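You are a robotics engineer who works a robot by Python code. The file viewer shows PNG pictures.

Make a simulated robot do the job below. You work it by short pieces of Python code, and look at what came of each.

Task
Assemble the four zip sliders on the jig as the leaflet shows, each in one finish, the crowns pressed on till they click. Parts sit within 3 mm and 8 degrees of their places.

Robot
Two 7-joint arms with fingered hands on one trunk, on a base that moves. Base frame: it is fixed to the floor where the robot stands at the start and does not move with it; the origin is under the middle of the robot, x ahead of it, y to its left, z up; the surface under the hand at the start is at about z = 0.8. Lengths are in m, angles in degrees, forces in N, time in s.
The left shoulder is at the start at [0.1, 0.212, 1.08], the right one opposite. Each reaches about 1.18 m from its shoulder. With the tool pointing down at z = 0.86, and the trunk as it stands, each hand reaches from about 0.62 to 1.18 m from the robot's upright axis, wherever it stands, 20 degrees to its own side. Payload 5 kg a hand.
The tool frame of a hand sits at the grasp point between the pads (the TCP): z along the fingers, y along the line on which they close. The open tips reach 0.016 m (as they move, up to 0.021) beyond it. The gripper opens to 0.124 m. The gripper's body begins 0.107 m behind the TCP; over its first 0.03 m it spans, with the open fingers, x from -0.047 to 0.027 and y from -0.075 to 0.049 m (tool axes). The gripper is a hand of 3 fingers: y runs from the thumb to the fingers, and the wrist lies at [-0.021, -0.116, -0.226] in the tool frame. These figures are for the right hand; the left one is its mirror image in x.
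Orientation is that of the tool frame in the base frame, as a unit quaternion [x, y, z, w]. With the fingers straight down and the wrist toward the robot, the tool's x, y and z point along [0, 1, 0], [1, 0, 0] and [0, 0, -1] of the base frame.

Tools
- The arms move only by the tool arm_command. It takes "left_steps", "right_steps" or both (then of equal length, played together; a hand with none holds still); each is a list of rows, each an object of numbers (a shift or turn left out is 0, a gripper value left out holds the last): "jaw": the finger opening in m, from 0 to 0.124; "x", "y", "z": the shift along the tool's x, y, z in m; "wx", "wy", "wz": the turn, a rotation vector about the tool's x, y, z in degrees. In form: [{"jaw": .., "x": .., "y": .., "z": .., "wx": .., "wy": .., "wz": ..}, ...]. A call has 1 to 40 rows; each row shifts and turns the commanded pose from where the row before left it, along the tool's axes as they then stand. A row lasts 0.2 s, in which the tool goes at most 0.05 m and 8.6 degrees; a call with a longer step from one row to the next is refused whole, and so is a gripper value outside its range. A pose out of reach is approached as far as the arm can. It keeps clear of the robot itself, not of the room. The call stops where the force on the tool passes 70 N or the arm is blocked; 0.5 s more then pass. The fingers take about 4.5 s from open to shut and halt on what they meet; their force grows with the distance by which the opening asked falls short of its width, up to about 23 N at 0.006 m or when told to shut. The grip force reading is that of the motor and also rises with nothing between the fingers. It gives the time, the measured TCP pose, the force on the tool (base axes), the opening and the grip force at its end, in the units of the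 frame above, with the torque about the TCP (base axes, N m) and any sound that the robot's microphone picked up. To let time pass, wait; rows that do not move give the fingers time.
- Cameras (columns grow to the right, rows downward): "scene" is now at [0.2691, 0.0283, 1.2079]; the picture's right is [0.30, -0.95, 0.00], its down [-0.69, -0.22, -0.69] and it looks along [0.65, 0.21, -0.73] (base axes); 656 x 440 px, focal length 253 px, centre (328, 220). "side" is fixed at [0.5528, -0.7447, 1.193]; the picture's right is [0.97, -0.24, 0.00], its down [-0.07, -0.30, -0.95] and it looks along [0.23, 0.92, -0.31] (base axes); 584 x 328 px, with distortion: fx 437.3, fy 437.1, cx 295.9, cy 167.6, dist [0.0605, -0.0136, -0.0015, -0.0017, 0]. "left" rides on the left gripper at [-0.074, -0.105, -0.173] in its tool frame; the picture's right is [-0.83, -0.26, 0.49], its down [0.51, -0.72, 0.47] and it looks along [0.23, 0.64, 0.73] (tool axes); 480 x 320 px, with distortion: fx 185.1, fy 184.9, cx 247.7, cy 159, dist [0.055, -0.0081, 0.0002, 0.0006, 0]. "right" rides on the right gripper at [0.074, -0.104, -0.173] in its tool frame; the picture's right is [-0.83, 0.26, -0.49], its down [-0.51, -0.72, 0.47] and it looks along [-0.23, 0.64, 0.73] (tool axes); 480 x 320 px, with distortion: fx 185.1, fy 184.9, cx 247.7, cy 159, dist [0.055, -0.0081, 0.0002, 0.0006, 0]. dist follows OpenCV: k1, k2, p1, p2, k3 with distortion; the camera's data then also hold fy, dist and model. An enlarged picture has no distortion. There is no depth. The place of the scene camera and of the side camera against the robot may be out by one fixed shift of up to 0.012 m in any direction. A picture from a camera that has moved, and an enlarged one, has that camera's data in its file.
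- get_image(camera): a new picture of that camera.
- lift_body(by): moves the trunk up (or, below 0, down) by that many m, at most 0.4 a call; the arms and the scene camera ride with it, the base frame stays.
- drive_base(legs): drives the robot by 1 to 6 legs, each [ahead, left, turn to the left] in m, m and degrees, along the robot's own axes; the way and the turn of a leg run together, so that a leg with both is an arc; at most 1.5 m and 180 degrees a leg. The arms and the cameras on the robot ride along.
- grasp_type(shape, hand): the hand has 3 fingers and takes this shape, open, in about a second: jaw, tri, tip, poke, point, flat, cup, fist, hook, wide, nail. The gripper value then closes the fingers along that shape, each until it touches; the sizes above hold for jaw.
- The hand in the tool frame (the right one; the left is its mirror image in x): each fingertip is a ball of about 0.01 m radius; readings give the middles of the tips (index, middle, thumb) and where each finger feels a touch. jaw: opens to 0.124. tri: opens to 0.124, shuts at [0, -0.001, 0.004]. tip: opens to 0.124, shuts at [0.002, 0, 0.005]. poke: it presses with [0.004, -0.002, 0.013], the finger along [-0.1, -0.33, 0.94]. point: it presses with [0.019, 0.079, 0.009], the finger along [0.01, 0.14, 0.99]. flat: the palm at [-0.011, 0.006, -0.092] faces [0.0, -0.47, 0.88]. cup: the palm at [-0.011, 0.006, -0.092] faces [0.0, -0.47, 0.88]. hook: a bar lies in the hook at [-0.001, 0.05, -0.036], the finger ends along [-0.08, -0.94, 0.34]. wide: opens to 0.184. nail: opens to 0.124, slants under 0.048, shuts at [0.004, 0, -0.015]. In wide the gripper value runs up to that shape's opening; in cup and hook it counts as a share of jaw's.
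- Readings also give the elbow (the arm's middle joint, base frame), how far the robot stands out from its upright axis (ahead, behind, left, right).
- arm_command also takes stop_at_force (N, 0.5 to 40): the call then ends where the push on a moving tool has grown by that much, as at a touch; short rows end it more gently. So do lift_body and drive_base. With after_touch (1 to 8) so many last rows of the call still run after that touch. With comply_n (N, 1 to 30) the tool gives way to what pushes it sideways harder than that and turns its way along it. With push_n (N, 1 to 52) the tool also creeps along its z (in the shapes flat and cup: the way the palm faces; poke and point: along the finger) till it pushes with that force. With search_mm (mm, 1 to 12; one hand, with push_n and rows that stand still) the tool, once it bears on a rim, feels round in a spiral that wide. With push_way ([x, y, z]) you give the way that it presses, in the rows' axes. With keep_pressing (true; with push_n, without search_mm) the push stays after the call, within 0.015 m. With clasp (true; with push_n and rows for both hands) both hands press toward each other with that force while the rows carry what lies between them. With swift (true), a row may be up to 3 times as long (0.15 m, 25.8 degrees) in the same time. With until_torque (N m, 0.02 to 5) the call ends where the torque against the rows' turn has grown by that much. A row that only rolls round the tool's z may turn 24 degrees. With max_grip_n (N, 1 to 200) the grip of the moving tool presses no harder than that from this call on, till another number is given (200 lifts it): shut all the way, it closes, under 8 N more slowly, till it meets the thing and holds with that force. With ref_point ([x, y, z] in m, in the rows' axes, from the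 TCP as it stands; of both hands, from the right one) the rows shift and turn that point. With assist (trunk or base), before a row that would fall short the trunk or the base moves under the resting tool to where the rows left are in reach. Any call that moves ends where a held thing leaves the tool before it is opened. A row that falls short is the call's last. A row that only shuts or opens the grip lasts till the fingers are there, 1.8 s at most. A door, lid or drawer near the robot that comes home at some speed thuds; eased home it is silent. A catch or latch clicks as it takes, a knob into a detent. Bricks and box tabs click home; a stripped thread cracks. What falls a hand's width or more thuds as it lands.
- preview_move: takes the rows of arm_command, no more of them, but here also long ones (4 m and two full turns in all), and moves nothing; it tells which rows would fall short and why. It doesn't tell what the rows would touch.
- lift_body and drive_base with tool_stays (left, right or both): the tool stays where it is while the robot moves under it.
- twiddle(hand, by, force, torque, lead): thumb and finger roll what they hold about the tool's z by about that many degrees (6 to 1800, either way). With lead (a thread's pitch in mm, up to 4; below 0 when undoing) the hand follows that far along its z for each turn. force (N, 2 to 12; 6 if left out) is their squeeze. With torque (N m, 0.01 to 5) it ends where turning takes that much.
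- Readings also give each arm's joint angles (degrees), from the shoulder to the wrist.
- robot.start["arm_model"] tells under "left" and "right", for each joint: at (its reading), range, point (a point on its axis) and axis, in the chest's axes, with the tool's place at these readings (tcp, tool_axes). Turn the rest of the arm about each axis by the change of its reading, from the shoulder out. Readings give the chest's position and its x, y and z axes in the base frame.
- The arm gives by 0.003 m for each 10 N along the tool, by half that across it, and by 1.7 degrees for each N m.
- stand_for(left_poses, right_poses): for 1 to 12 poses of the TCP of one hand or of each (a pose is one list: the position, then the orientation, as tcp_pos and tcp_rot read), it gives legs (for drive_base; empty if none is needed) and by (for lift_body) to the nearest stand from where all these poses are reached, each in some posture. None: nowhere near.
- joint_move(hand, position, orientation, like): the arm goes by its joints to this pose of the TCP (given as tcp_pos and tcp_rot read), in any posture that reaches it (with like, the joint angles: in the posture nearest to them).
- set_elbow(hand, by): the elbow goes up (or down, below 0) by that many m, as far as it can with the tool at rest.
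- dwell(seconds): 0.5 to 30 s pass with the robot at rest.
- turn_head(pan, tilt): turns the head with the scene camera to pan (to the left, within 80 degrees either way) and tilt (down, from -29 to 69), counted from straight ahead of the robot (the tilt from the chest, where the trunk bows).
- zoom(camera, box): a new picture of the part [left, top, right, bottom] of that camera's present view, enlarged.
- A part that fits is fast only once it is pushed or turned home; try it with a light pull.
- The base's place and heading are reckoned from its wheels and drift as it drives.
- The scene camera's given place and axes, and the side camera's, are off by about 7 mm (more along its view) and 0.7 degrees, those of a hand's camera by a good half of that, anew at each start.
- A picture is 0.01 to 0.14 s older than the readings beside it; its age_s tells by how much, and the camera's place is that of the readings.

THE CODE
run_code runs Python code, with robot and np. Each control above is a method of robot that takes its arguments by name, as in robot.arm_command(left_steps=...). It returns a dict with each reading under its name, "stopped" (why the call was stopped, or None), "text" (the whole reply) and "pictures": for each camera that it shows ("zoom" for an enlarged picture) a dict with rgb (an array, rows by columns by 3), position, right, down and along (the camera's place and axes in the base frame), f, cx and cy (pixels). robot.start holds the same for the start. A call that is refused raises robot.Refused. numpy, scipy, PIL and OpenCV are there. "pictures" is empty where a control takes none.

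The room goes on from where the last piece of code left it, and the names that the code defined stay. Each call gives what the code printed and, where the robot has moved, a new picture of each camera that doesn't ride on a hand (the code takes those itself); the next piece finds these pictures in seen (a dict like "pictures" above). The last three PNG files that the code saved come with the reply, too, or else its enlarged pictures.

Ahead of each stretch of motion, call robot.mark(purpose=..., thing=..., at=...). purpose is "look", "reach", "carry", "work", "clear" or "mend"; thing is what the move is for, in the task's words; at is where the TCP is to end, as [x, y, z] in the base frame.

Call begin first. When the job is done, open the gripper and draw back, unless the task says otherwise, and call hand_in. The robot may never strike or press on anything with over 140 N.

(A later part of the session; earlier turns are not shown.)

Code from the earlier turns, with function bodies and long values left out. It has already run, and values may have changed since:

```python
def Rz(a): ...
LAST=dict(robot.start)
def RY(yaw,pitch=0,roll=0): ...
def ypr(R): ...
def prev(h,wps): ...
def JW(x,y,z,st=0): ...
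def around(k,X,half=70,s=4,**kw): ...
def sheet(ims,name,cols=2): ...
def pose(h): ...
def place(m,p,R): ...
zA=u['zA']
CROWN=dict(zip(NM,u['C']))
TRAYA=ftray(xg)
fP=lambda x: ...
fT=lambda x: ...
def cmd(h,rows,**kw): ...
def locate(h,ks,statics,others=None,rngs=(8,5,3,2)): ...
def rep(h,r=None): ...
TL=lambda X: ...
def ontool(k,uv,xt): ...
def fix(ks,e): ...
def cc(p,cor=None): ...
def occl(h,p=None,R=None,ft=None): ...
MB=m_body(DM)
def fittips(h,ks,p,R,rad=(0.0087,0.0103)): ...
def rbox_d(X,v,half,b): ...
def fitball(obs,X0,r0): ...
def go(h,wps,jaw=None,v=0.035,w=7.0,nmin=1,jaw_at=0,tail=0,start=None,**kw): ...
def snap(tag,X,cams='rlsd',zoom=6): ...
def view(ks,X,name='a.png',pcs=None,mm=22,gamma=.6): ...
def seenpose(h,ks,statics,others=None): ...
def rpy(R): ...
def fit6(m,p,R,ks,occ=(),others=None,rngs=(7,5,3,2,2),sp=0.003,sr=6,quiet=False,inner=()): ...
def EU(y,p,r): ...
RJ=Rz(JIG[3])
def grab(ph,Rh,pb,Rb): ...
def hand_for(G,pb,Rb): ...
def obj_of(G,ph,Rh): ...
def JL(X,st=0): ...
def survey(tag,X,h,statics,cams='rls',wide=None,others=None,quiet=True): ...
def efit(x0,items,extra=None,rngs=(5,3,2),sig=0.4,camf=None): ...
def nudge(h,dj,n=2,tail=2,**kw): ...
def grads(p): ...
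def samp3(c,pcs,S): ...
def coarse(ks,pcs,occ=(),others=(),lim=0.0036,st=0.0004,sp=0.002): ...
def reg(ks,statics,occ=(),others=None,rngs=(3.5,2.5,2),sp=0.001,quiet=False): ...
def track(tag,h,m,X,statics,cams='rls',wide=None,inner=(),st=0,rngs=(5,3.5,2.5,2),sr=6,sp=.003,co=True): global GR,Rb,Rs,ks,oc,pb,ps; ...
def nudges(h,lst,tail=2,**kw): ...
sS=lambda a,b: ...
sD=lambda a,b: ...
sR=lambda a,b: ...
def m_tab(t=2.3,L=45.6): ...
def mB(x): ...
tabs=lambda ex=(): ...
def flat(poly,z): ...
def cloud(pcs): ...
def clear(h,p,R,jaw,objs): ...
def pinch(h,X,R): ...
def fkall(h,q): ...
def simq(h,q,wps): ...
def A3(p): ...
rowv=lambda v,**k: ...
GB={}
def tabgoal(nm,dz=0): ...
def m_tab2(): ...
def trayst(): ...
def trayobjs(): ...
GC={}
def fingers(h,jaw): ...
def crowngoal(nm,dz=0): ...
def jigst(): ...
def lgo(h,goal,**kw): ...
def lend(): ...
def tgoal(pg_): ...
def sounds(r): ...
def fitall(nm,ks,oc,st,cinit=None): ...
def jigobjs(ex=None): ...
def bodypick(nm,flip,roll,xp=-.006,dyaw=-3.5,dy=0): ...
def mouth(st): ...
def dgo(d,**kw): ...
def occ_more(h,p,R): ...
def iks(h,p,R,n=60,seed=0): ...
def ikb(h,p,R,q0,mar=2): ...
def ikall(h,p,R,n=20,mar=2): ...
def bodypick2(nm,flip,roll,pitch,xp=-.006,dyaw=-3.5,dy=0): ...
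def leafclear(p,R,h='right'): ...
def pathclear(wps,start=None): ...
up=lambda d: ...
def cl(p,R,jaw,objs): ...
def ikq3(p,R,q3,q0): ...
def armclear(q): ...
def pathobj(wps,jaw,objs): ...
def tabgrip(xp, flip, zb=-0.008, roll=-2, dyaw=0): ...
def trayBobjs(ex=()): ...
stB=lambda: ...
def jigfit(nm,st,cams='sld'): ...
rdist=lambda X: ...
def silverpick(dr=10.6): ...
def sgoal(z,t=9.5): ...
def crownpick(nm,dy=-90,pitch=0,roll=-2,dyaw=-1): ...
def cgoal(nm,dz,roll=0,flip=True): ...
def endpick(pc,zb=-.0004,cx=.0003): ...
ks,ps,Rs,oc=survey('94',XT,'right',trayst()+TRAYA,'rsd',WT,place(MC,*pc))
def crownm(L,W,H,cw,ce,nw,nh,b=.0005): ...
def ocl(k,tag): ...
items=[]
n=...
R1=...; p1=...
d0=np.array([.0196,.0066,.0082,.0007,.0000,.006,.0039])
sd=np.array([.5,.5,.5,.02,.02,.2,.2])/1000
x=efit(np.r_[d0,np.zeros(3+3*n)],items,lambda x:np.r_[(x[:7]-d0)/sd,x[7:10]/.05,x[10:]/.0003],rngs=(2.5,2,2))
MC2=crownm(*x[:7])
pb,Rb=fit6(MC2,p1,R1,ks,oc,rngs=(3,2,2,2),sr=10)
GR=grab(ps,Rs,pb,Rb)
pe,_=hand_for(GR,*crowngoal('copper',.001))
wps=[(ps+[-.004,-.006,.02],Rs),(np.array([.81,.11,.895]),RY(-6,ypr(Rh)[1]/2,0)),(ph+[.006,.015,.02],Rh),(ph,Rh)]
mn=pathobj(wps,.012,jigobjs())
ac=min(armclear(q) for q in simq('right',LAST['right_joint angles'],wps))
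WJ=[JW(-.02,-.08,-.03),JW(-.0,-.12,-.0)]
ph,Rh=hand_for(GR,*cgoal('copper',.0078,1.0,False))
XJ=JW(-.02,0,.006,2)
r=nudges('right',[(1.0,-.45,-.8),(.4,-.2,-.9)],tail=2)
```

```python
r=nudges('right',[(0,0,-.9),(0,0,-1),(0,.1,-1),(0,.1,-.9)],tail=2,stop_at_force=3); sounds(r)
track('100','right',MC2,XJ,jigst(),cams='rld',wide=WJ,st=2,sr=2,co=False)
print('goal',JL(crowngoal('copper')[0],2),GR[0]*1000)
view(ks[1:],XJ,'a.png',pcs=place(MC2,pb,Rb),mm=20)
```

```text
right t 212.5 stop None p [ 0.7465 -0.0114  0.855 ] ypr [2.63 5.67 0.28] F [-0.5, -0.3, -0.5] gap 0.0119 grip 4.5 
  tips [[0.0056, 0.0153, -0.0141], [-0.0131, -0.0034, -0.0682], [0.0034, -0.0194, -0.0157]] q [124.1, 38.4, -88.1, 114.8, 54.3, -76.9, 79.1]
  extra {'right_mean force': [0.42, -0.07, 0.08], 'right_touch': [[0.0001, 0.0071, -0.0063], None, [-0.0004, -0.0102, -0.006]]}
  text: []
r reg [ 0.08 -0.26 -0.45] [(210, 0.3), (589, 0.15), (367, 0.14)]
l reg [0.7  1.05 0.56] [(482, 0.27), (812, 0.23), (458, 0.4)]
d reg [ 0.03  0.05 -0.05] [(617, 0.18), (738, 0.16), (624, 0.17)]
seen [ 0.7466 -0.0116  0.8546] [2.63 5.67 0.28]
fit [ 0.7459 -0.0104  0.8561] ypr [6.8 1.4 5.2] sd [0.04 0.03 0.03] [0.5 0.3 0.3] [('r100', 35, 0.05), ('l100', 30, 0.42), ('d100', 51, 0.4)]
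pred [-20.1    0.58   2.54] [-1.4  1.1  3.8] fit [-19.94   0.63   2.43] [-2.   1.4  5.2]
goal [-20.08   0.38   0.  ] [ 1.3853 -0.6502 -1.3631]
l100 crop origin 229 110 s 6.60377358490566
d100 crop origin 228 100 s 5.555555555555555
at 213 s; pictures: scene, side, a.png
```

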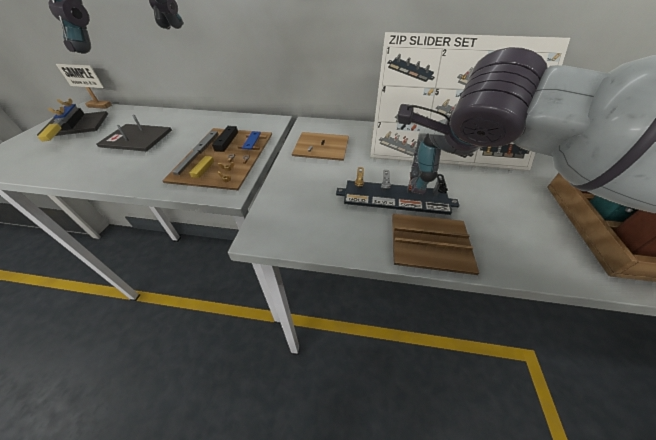

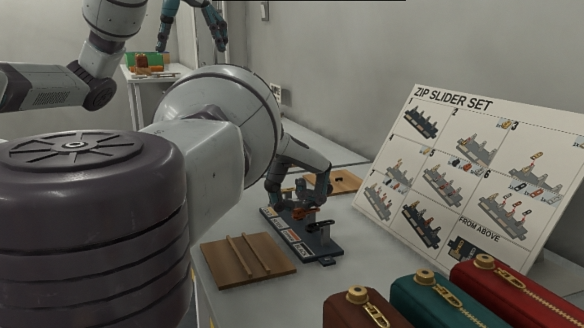

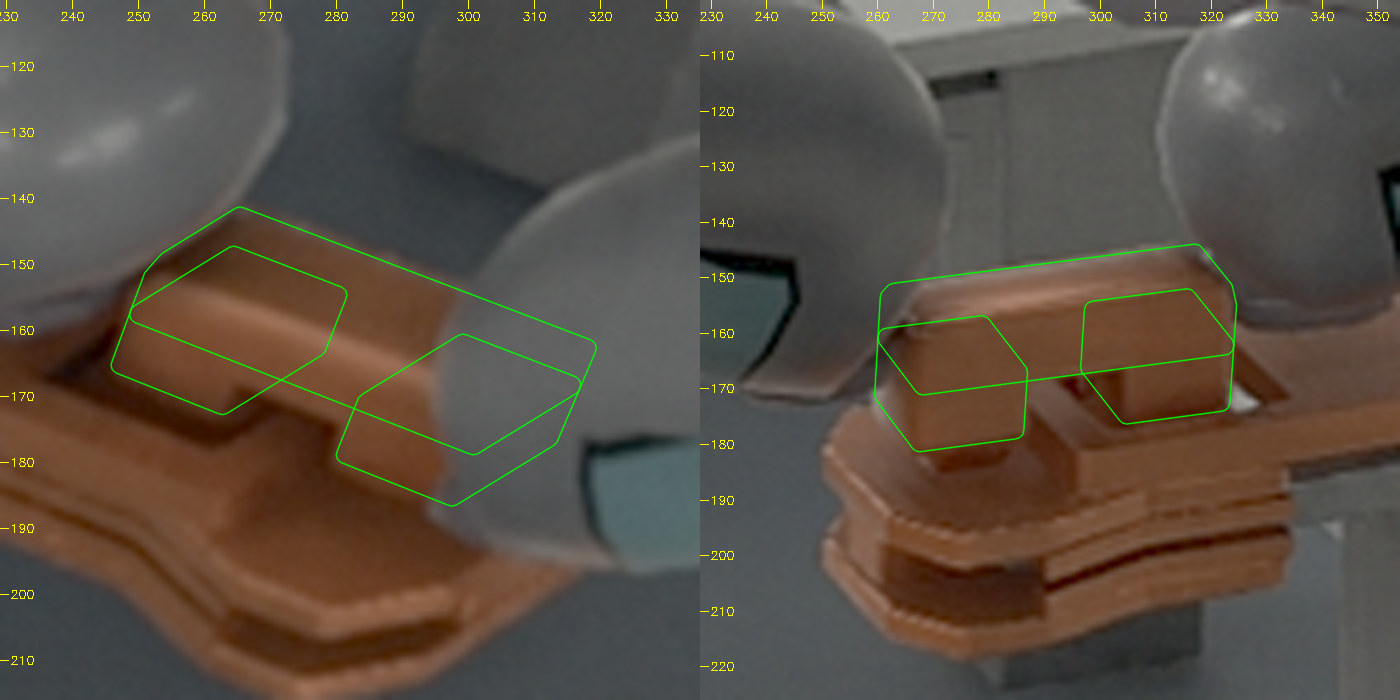

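```python
robot.mark(purpose='work',thing='copper crown',at=A3(ps-[0,0,.0024]))
dn=lambda:[float(a) for a in pose('right')[1].T@[0,0,-1]]
r=cmd('right',[{'jaw':0.0}]+[{'x':0.0}]*5,max_grip_n=12,push_n=6,push_way=dn()); sounds(r)
track('101','right',MC2,XJ,jigst(),cams='rld',wide=WJ,st=2,sr=2,co=True)
print('goal',JL(crowngoal('copper')[0],2),GR[0]*1000)
view(ks[1:],XJ,'a.png',pcs=place(MC2,pb,Rb),mm=20)
```

```text
right t 213.9 stop None p [ 0.7463 -0.0117  0.8535] ypr [2.77 5.7  0.28] F [-2.1, -1.0, 6.3] gap 0.0119 grip 12.0 
  tips [[0.005, 0.0146, -0.0145], [-0.0124, -0.003, -0.0716], [0.0034, -0.0194, -0.0157]] q [123.8, 38.4, -88.1, 114.7, 54.0, -76.8, 79.1]
  extra {'right_mean force': [-0.97, -0.17, 4.54], 'right_touch': [[0.0, 0.0082, -0.0062], None, [-0.0016, -0.0133, -0.0061]], 'heard': 'snap'}
  text: ['heard: snap']
r reg [ 0.47  0.5  -0.88] [(200, 0.21), (602, 0.12), (364, 0.15)]
l reg [ 2.2   0.92 -1.26] [(487, 0.3), (806, 0.15), (454, 0.29)]
d reg [ 0.02 -0.   -0.01] [(605, 0.16), (725, 0.14), (614, 0.19)]
seen [ 0.7468 -0.0112  0.8526] [2.77 5.7  0.28]
fit [ 0.7459 -0.01    0.8544] ypr [ 5.9 -3.3  5.6] sd [0.04 0.03 0.03] [0.5 0.3 0.3] [('r101', 31, 0.1), ('l101', 28, 0.22), ('d101', 51, 0.34)]
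pred [-19.66   0.99   0.49] [-1.9  1.4  5.3] fit [-19.88   1.03   0.73] [-2.9 -3.3  5.6]
goal [-20.08   0.38   0.  ] [ 1.4249 -0.8763 -1.5968]
l101 crop origin 228 110 s 6.60377358490566
d101 crop origin 228 100 s 5.555555555555555
at 214 s; pictures: scene, side, a.png
```

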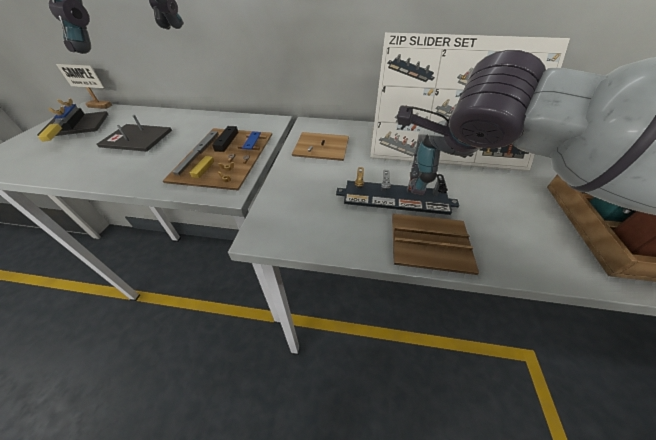

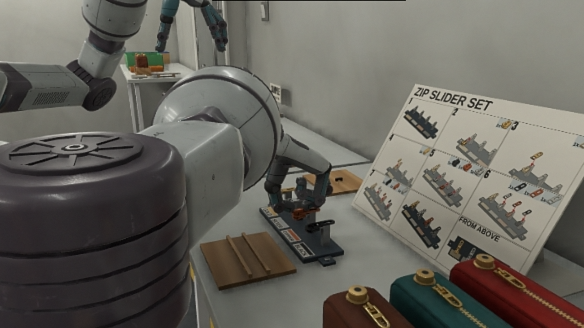

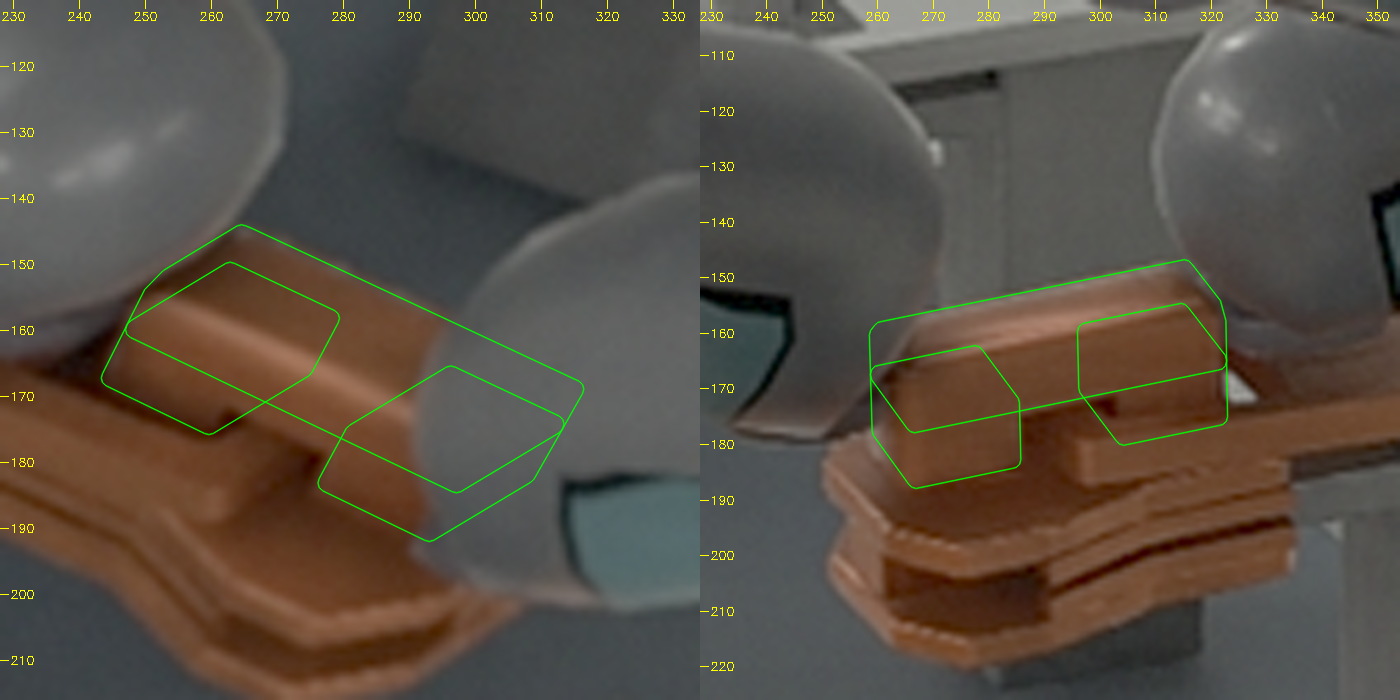

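```python
GC['copper']=(pb,Rb); MC=MC2
fitall('copper',ks,oc,2); GC['copper']=None
robot.mark(purpose='work',thing='copper crown',at=A3(ps+[0,0,.001]))
r=nudges('right',[(0,-.2,1.4),(0,-.1,1.2),(0,0,.9)],tail=2); sounds(r)
track('102','right',MC2,XJ,jigst(),cams='rld',wide=WJ,st=2,sr=2,co=True)
GC['copper']=(pb,Rb); fitall('copper',ks,oc,2)
view(ks[1:],XJ,'a.png',mm=20)
```

```text
copper body [-7.56  0.35 -7.3 ] [-1.2 -3.7 -0.7] [(57, 0.23), (44, 0.1), (53, 0.15)]
  tab [-21.19   0.79   0.55] [-0.4  0.8 -0. ] [(71, 0.12), (82, 0.35), (124, 0.16)]
  crown [-19.88   0.98   0.73] [-2.8 -3.3  4.8] over body [-11.78   0.26   1.12] [(31, 0.12), (28, 0.25), (51, 0.36)]
right t 215.0 stop None p [ 0.7467 -0.0123  0.8538] ypr [2.71 5.68 0.25] F [-1.0, 0.0, 0.7] gap 0.0114 grip 12.0 
  tips [[0.005, 0.0146, -0.0145], [-0.0124, -0.003, -0.0716], [0.0034, -0.0194, -0.0157]] q [123.9, 38.5, -88.0, 114.8, 54.1, -76.9, 79.0]
  extra {'right_mean force': [0.09, 0.26, 0.49], 'right_touch': [[-0.0001, 0.0075, -0.0059], None, [-0.0004, -0.0122, -0.0048]]}
  text: []
r reg [ 0.07  0.2  -0.82] [(175, 0.22), (582, 0.11), (353, 0.14)]
l reg [ 1.51  1.61 -0.91] [(499, 0.32), (795, 0.21), (448, 0.23)]
d reg [ 0.01 -0.01 -0.01] [(602, 0.15), (726, 0.14), (612, 0.18)]
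seen [ 0.7467 -0.0121  0.853 ] [2.71 5.68 0.25]
fit [ 0.7458 -0.0108  0.8546] ypr [ 5.4 -3.   5.5] sd [0.04 0.03 0.03] [0.5 0.3 0.3] [('r102', 33, 0.14), ('l102', 28, 0.18), ('d102', 52, 0.37)]
pred [-20.06   0.19   1.06] [-2.9 -3.3  5.5] fit [-20.04   0.29   0.94] [-3.3 -3.   5.5]
copper body [-7.74 -0.47 -7.14] [-1.5 -3.4 -0.6] [(54, 0.14), (44, 0.09), (53, 0.11)]
  tab [-21.15   0.15   0.79] [ 0.3  1.2 -0.1] [(98, 0.1), (87, 0.32), (122, 0.19)]
  crown [-20.05   0.21   0.95] [-3.1 -2.7  4.8] over body [-11.82   0.28   1.11] [(31, 0.17), (28, 0.19), (51, 0.34)]
l102 crop origin 230 104 s 6.60377358490566
d102 crop origin 228 100 s 5.555555555555555
at 215 s; pictures: scene, side, a.png
```

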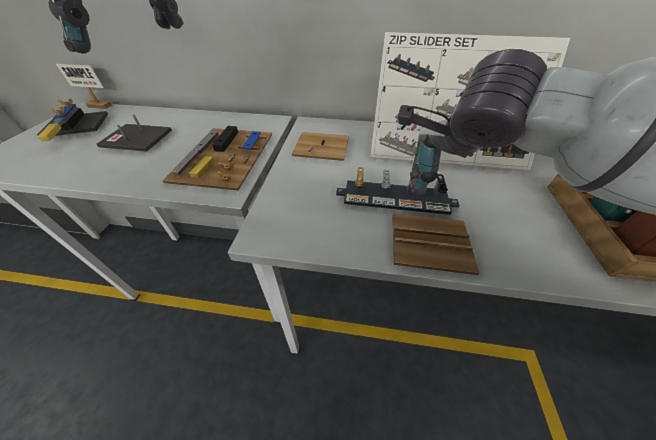

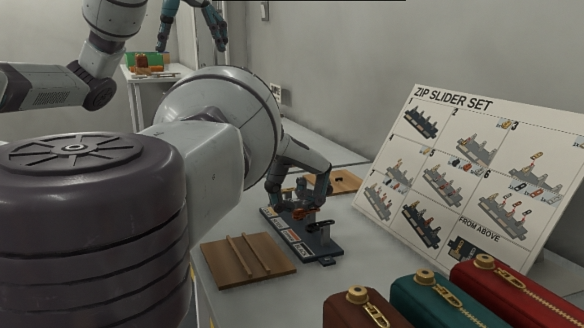

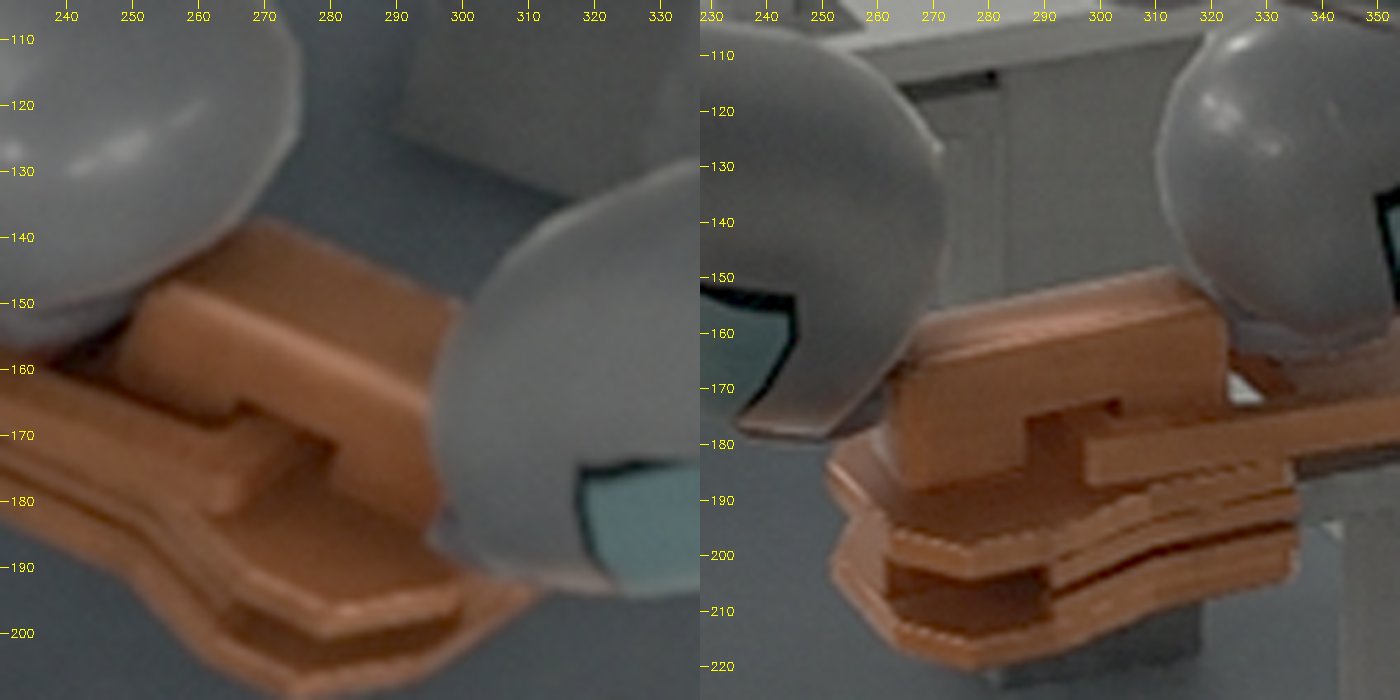

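```python
kj=jigfit('gold',0)
ims=[around('dj',JW(-.02,0,.003,0),45,s=700/90,gamma=.6),around('d102',JW(-.02,0,.003,2),52,s=700/104,gamma=.6),around('lj',JW(-.02,0,.003,0),50,s=7,gamma=.6),around('l102',JW(-.02,0,.003,2),50,s=7,gamma=.6)]
sheet(ims,'a.png')
```

```text
gold body [-8.95 -0.38 -8.16] [-0.  1. -0.] [(53, 0.12), (64, 0.33)]
  tab [-20.63  -1.    -0.11] [ 0.7 -0.4 -0.7] [(136, 0.28), (179, 0.35), (33, 0.48)]
  crown [-20.84  -0.17   0.62] [-0.7  0.7  0.8] over body [-12.04   0.2    0.87] [(60, 0.4), (52, 0.58)]
dj crop origin 227 113 s 7.777777777777778
d102 crop origin 239 120 s 6.730769230769231
lj crop origin 218 112 s 7
l102 crop origin 231 113 s 7
at 215 s; pictures: a.png
```

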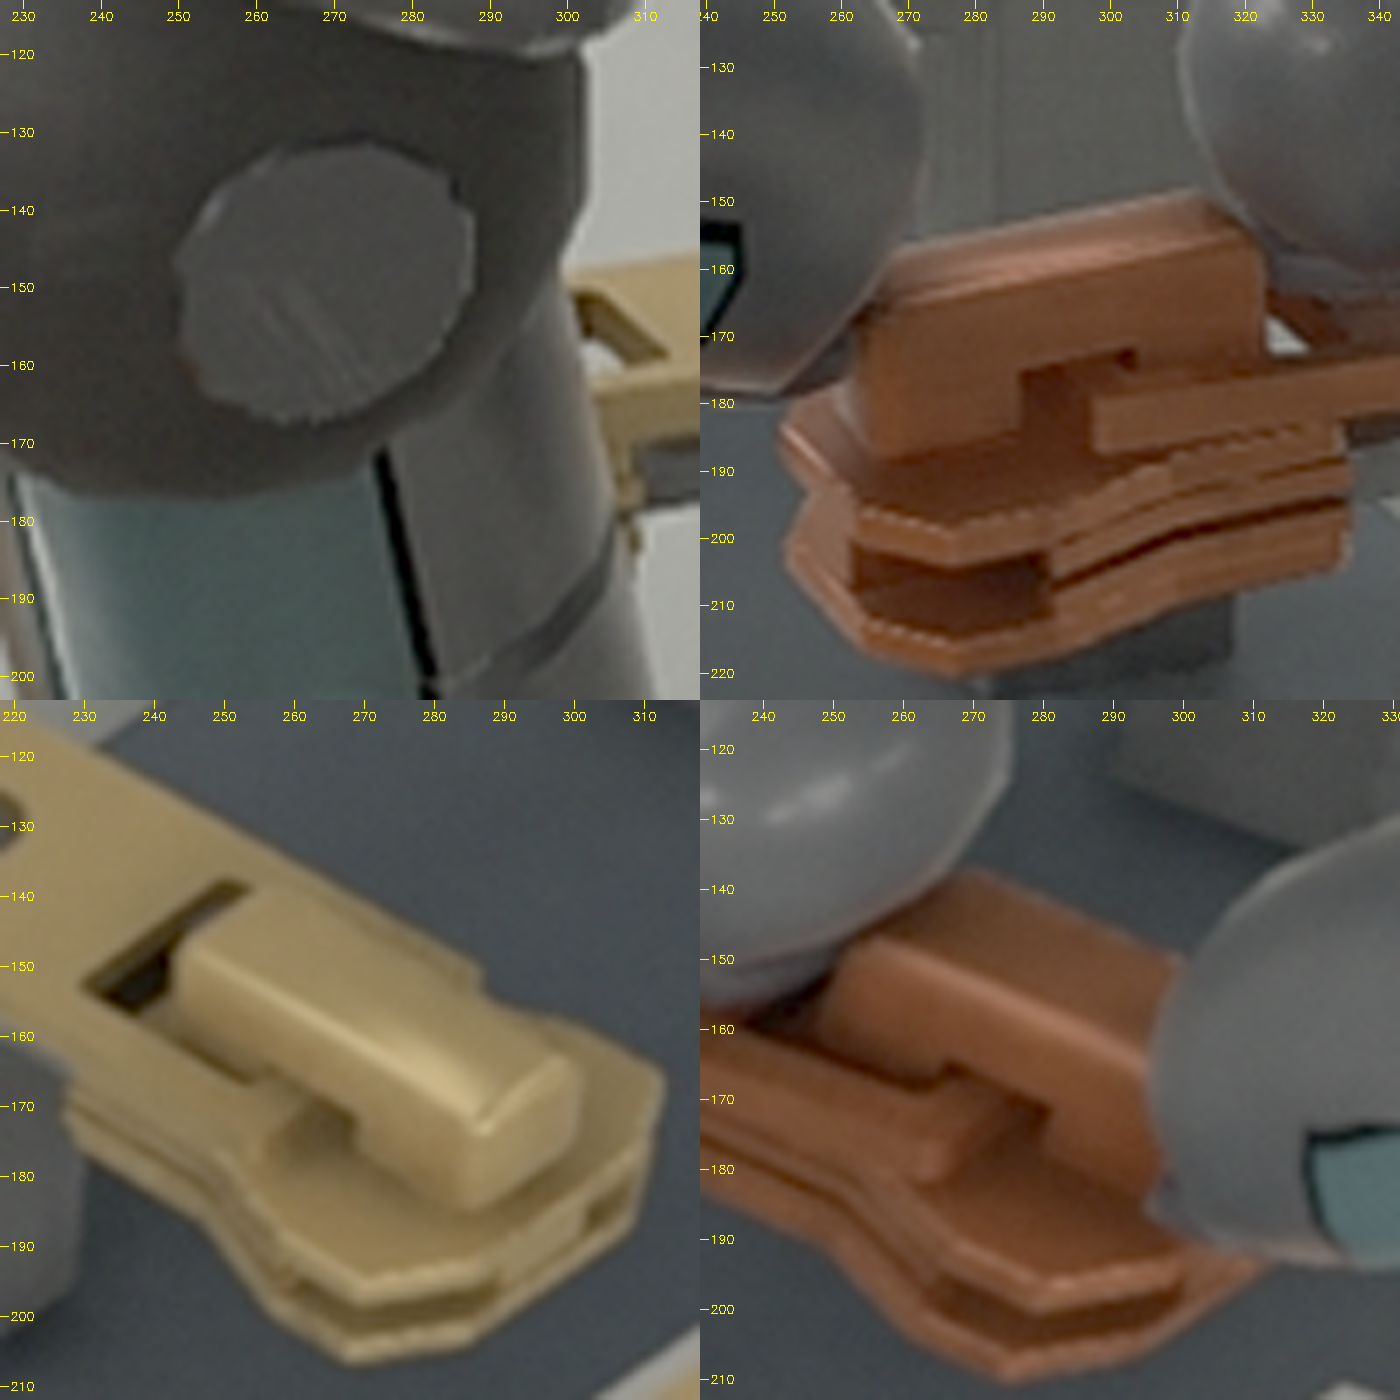

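```python
r=nudges('right',[(0,.2,.8),(0,.1,.7)],tail=2); sounds(r)
GC['copper']=None
track('103','right',MC2,XJ,jigst(),cams='rld',wide=WJ,st=2,sr=2,co=True)
GC['copper']=(pb,Rb); fitall('copper',ks,oc,2)
view(ks[1:],XJ,'a.png',mm=20)
```

```text
right t 216.0 stop None p [ 0.7474 -0.011   0.8539] ypr [2.72 5.6  0.22] F [0.1, -1.0, -1.7] gap 0.0105 grip 11.6 
  tips [[0.005, 0.0146, -0.0145], [-0.0124, -0.003, -0.0716], [0.0036, -0.0198, -0.0144]] q [123.9, 38.3, -87.9, 114.7, 54.2, -77.0, 79.0]
  extra {'right_mean force': [-1.09, -0.5, -1.68], 'right_touch': [[0.0, 0.0079, -0.0063], None, [-0.001, -0.0116, -0.0046]]}
  text: []
r reg [-0.7  -0.14  0.15] [(195, 0.33), (583, 0.1), (355, 0.16)]
l reg [ 1.2   1.85 -0.32] [(525, 0.31), (815, 0.21), (459, 0.25)]
d reg [ 0.05  0.13 -0.1 ] [(608, 0.2), (731, 0.18), (615, 0.19)]
seen [ 0.7467 -0.0111  0.8541] [2.72 5.6  0.22]
fit [ 0.746  -0.0101  0.8549] ypr [ 5.7 -2.   4.1] sd [0.04 0.03 0.03] [0.5 0.3 0.3] [('r103', 36, 0.16), ('l103', 28, 0.17), ('d103', 52, 0.46)]
pred [-19.95   1.24   2.04] [-3.3 -3.   5.5] fit [-19.81   0.9    1.24] [-3.  -2.   4.1]
copper body [-7.78  0.06 -7.09] [-1.1 -2.1 -1.9] [(51, 0.15), (44, 0.09), (56, 0.13)]
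  tab [-20.95   0.76   0.78] [-0.3  0.9 -1.1] [(90, 0.13), (88, 0.37), (134, 0.16)]
  crown [-19.81   0.84   1.24] [-2.8 -1.9  3.6] over body [-11.73   0.25   1.08] [(34, 0.09), (27, 0.18), (53, 0.45)]
l103 crop origin 230 104 s 6.60377358490566
d103 crop origin 228 100 s 5.555555555555555
at 216 s; pictures: scene, side, a.png
```

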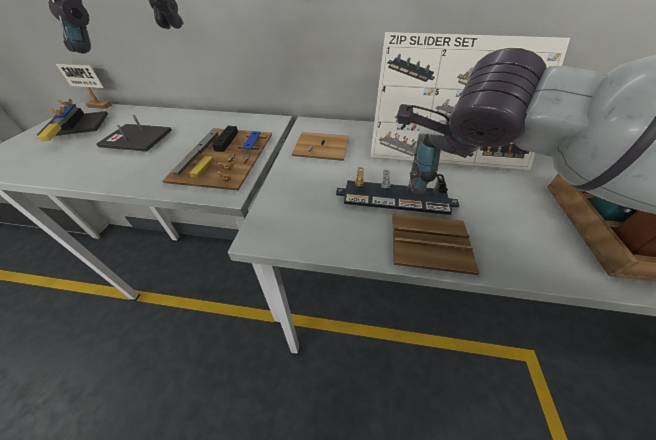

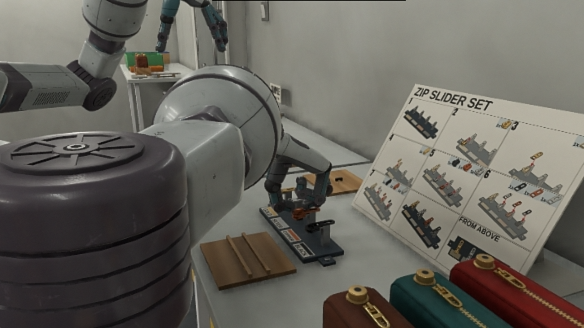

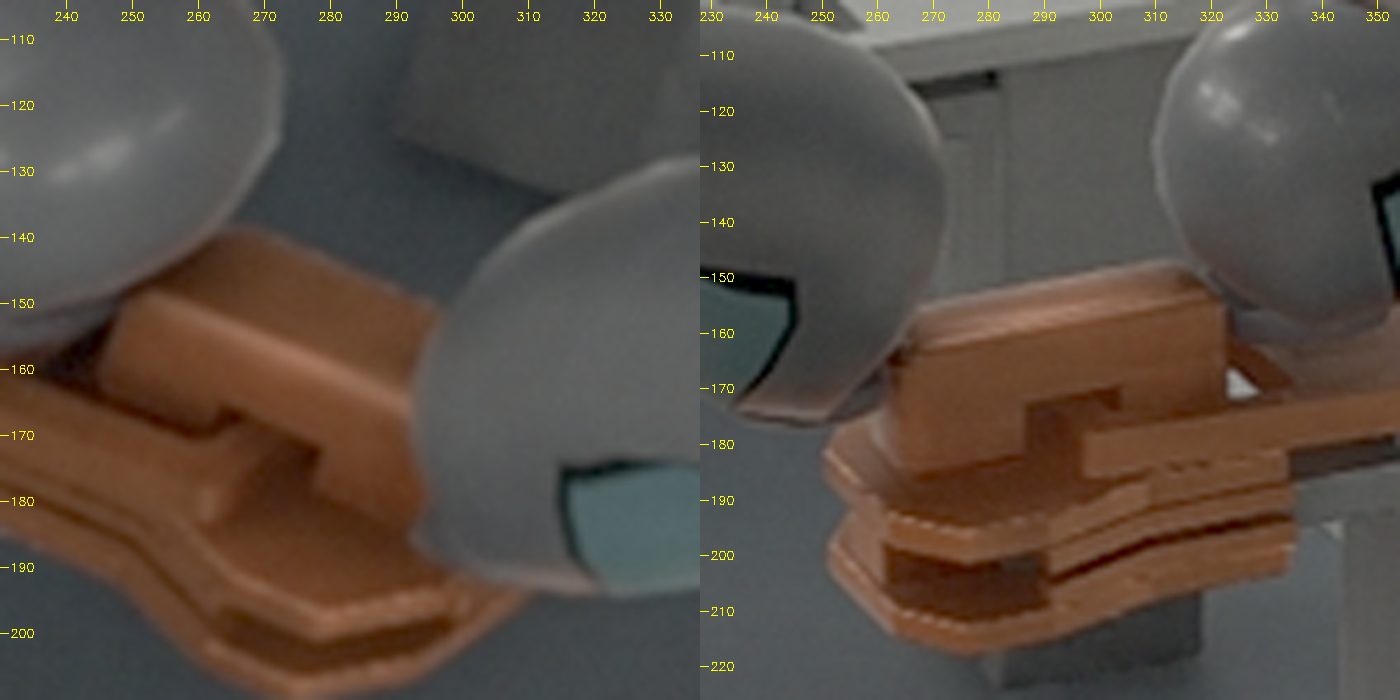

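```python
v=CROWN['silver']; pc=(np.r_[v[:2],zA],Rz(v[2])); pk,Rk=endpick(pc,-.0016,0)
p1=ps+[0,0,.020]
wps=[(p1+[.002,.01,.014],Rs),(np.array([.80,.15,.895]),RY(-3,2,0)),(pk+[-.008,-.02,.045],Rk),(pk+[0,0,.014],Rk)]
rr=prev('right',wps+[(pk,Rk)]); assert 'every row' in rr['text']
print(cl(pk,Rk,.020,trayobjs()))
robot.mark(purpose='clear',thing='copper crown',at=A3(p1))
r=cmd('right',[{'jaw':.020},up(.004),up(.007),up(.009)],max_grip_n=5); sounds(r); ps=p1
assert r['stopped'] is None and 'right_touch' not in r
mn=pathobj(wps,.02,jigobjs()); print(mn,pathclear(wps)); assert all(v>4 for v in mn.values()) and pathclear(wps)>20
robot.mark(purpose='reach',thing='silver crown',at=A3(pk))
r=lgo('right',wps,v=.028,w=7,tail=1); sounds(r)
GC['silver']=None
XT=pc[0]+[0,0,.004]; WT=[np.array([.92,.26,.81]),np.array([.86,.32,.81]),np.array([.96,.32,.81])]
ks,ps,Rs,oc=survey('104',XT,'right',trayst()+TRAYA,'rlsd',WT,place(MC,*pc)); lend()
pb,Rb=fit6(MC,pc[0]+coarse(ks,place(MC,*pc),oc),pc[1],ks,oc,rngs=(4,3,2,2),sr=2)
view(ks,XT,'a.png',pcs=place(MC,pb,Rb),mm=30)
kj=jigfit('copper',2); jigfit('silver',1); jigfit('gold',0)
```

```text
every row is in reach
right fingertips at the last pose, as now bent (base frame): [[0.895, 0.283, 0.822], [0.874, 0.268, 0.879], [0.861, 0.286, 0.822]]
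{'silverC:i1': 3.3, 'silverC:t1': 2.2}
right t 218.1 stop None p [ 0.7468 -0.0105  0.8751] ypr [2.64 5.6  0.17] F [-0.3, -0.3, 0.2] gap 0.021 grip 0.0 
  tips [[0.0054, 0.0204, -0.0144], [-0.0134, -0.0046, -0.0564], [0.0028, -0.021, -0.0154]] q [125.0, 38.1, -86.6, 114.5, 55.9, -78.2, 78.2]
  text: []
{} 66
right t 221.4 stop None p [0.8773 0.2805 0.8221] ypr [-8.11 -0.07 -0.02] F [-0.3, -0.3, 0.6] gap 0.0213 grip 0.2 
  tips [[0.0047, 0.021, -0.0145], [-0.0128, -0.0032, -0.0562], [0.0028, -0.021, -0.0154]] q [124.4, -6.4, -91.9, 62.5, 52.7, -80.5, 80.8]
  text: []
r reg [ 1.55 -0.98 -0.23] [(44, 0.04), (89, 0.07), (128, 0.06), (148, 0.04)]
l reg [1.43 1.64 0.44] [(218, 0.13), (241, 0.13), (164, 0.11), (183, 0.16)]
s reg [-0.86 -1.18  0.88] [(265, 0.17), (265, 0.18), (265, 0.14), (265, 0.21)]
d reg [ 0.35 -0.41 -0.05] [(307, 0.07), (326, 0.08), (274, 0.06), (326, 0.08)]
seen [0.8788 0.2796 0.8219] [-8.11 -0.07 -0.02]
move err [ 0.2  -0.87  0.39] [-0.08  0.    0.11] dq [ -0.6 -44.5  -5.3 -52.   -3.2  -2.3   2.6]
fit [0.8777 0.2806 0.8097] ypr [-3.9  0.4  4.4] sd [0.03 0.05 0.04] [0.7 0.4 0.4] [('r104', 37, 0.26), ('s104', 31, 0.44), ('d104', 45, 0.26)]
r104 crop origin 83 16 s 2.3333333333333335
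l104 crop origin 194 106 s 6.481481481481482
s104 crop origin 264 161 s 5.645161290322581
d104 crop origin 224 97 s 5.147058823529412
copper body [-8.09  0.31 -7.75] [-0.8 -0.2 -0. ] [(57, 0.13), (30, 1.27), (54, 0.07)]
  tab [-20.96   0.89   0.18] [-0.5 -0.2  1.8] [(128, 0.13), (37, 1.05), (167, 0.1)]
  crown [-20.04   0.66   0.86] [-2.2 -0.3  3.7] over body [-11.94   0.18   0.95] [(45, 0.29), (23, 0.9), (65, 0.47)]
silver body [-8.21  0.52 -7.88] [-0.2  0.1 -0.1] [(55, 0.26), (65, 0.24), (63, 0.13)]
  tab [-22.57   0.75   0.3 ] [-0.1  0.   2.1] [(123, 0.16), (49, 1.02), (164, 0.09)]
gold body [-8.86 -0.36 -7.88] [ 0.2  0.2 -0.5] [(51, 0.18), (64, 0.34), (49, 0.11)]
  tab [-20.71  -0.91   0.22] [ 0.7 -0.1  1.5] [(135, 0.32), (177, 0.48), (128, 0.17)]
  crown [-20.71  -0.04   0.57] [0.1 0.2 4.2] over body [-11.88   0.29   0.72] [(46, 0.29), (48, 0.67), (54, 0.21)]
at 221 s; pictures: scene, side, a.png
```

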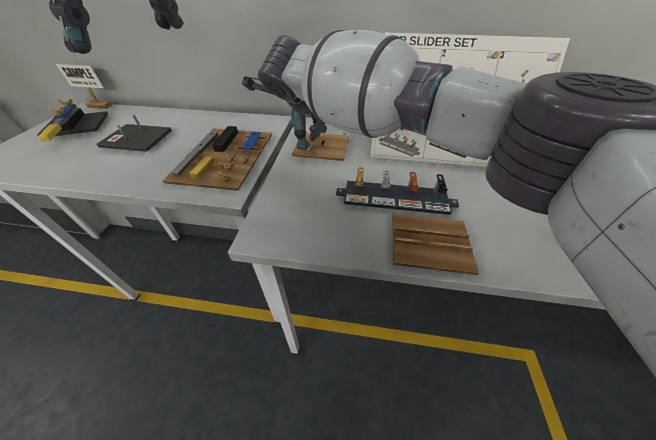

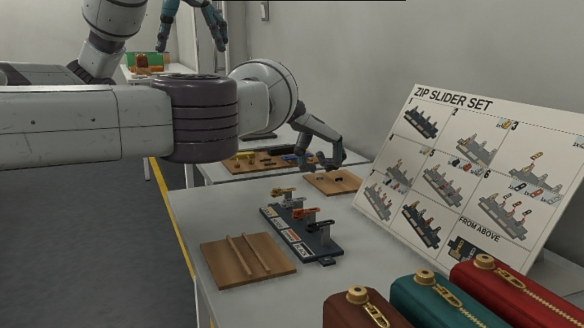

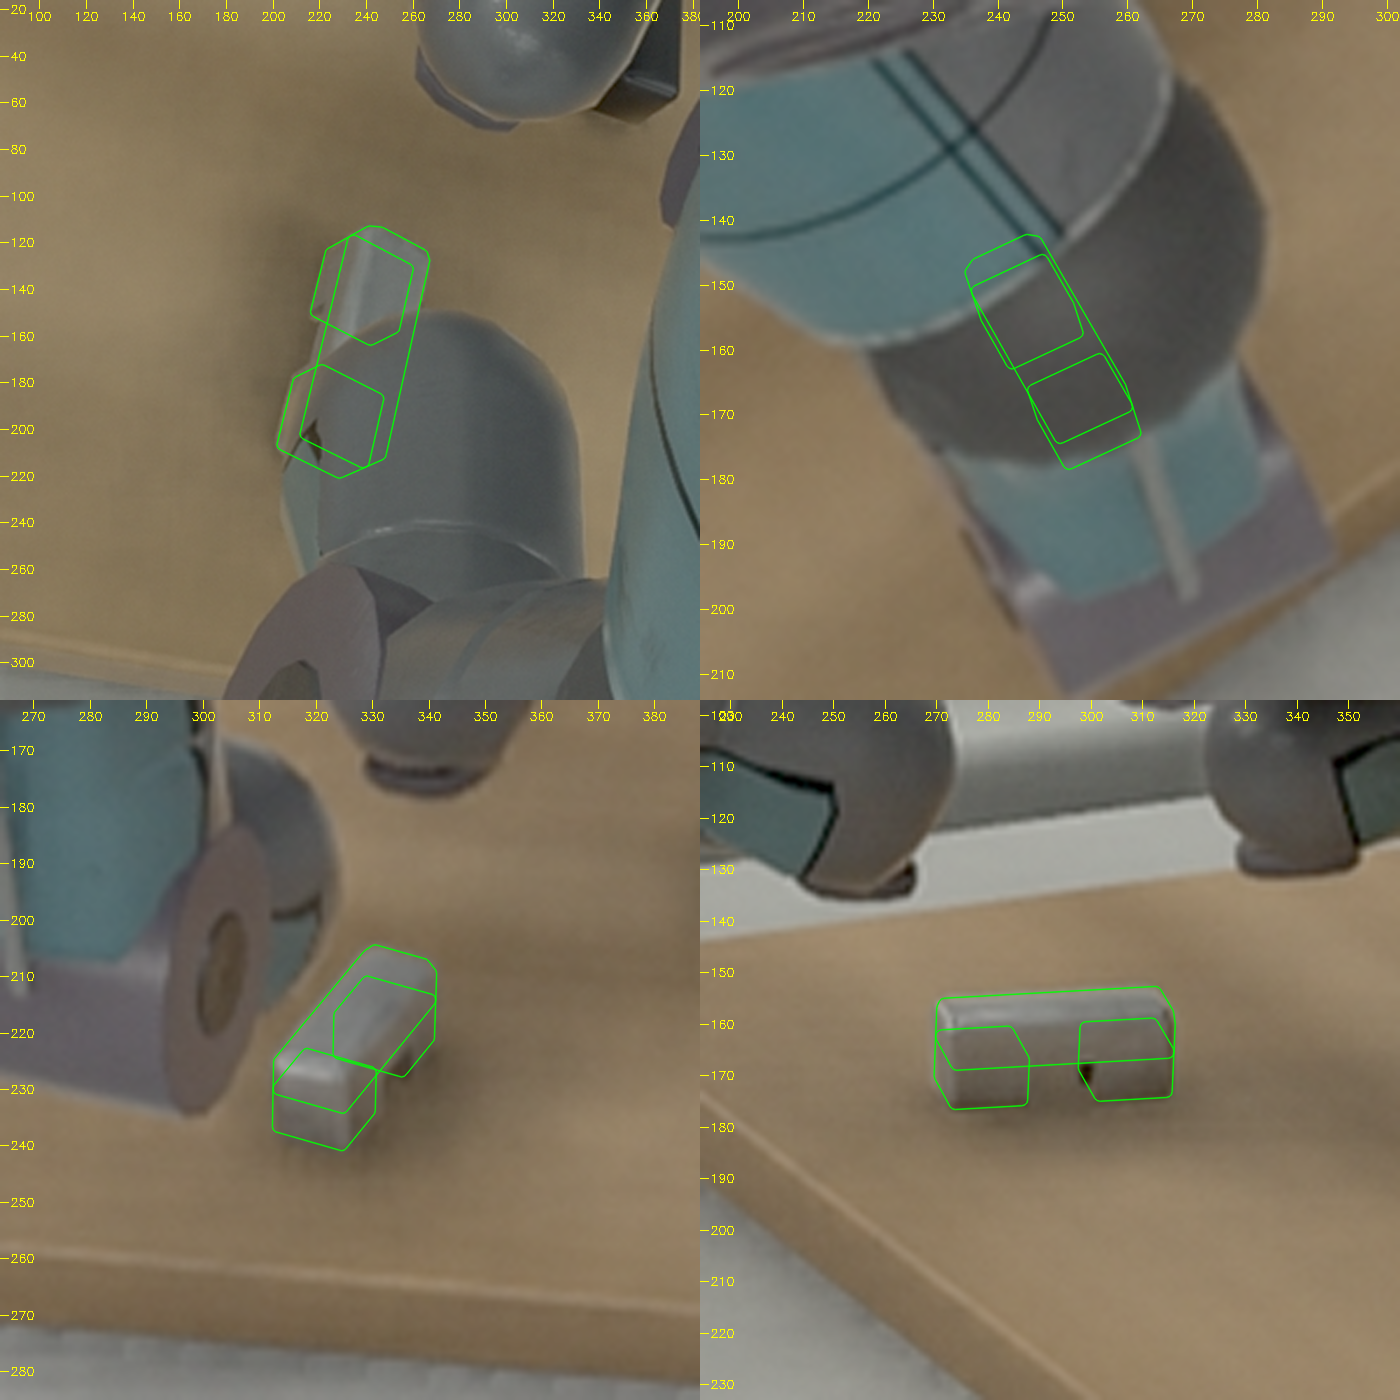

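```python
import inspect
print(pk,ypr(Rk),ps,ypr(Rs),XT,WT)
```

```text
[0.8785 0.2804 0.8075] [-8.2176  0.      0.    ] [0.8788 0.2796 0.8219] [-8.1064 -0.0743 -0.022 ] [0.8777 0.2805 0.8131] [array([0.92, 0.26, 0.81]), array([0.86, 0.32, 0.81]), array([0.96, 0.32, 0.81])]
at 221 s; pictures: none, as the robot has not moved
```

```python
robot.mark(purpose='reach',thing='silver crown',at=[float(a) for a in pk])
r=lgo('right',[(pk+[0,0,.005],Rk),(pk,Rk)],v=.004,tail=1,stop_at_force=3)
ks,ps,Rs,oc=survey('105',XT,'right',trayst()+TRAYA,'rsd',WT,place(MC,*pc))
pb,Rb=fit6(MC,pc[0],pc[1],ks,oc,rngs=(4,3,2,2),sr=2)
GR=grab(ps,Rs,pb,Rb); print(GR[0]*1000, rpy(Rb))
view(ks,XT,'a.png',pcs=place(MC,pb,Rb))
```

```text
right t 222.6 stop None p [0.8797 0.2819 0.8082] ypr [-8.12 -0.15 -0.07] F [-0.1, -0.7, -0.3] gap 0.0213 grip 0.1 
  tips [[0.0047, 0.021, -0.0145], [-0.0128, -0.0032, -0.0562], [0.0028, -0.021, -0.0154]] q [123.3, -6.7, -92.2, 61.9, 51.8, -79.8, 81.0]
r reg [ 0.02 -1.04 -1.44] [(33, 0.08), (73, 0.07), (118, 0.06), (146, 0.04)]
s reg [-1.16 -1.32  1.01] [(244, 0.17), (246, 0.19), (248, 0.16), (250, 0.17)]
d reg [ 0.27 -0.55  0.01] [(234, 0.07), (252, 0.07), (199, 0.06), (255, 0.09)]
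seen [0.8797 0.2808 0.8068] [-8.12 -0.15 -0.07]
fit [0.8777 0.2807 0.8097] ypr [-3.8 -0.3  5.6] sd [0.04 0.06 0.04] [0.8 0.4 0.5] [('r105', 43, 0.37), ('s105', 21, 0.66), ('d105', 44, 0.3)]
[-0.4018 -1.9279 -2.947 ] [-3.8045 -0.3284  5.5989]
r105 crop origin 126 40 s 3.0434782608695654
s105 crop origin 281 178 s 7.777777777777778
d105 crop origin 242 115 s 7.0
at 223 s; pictures: scene, side, a.png
```

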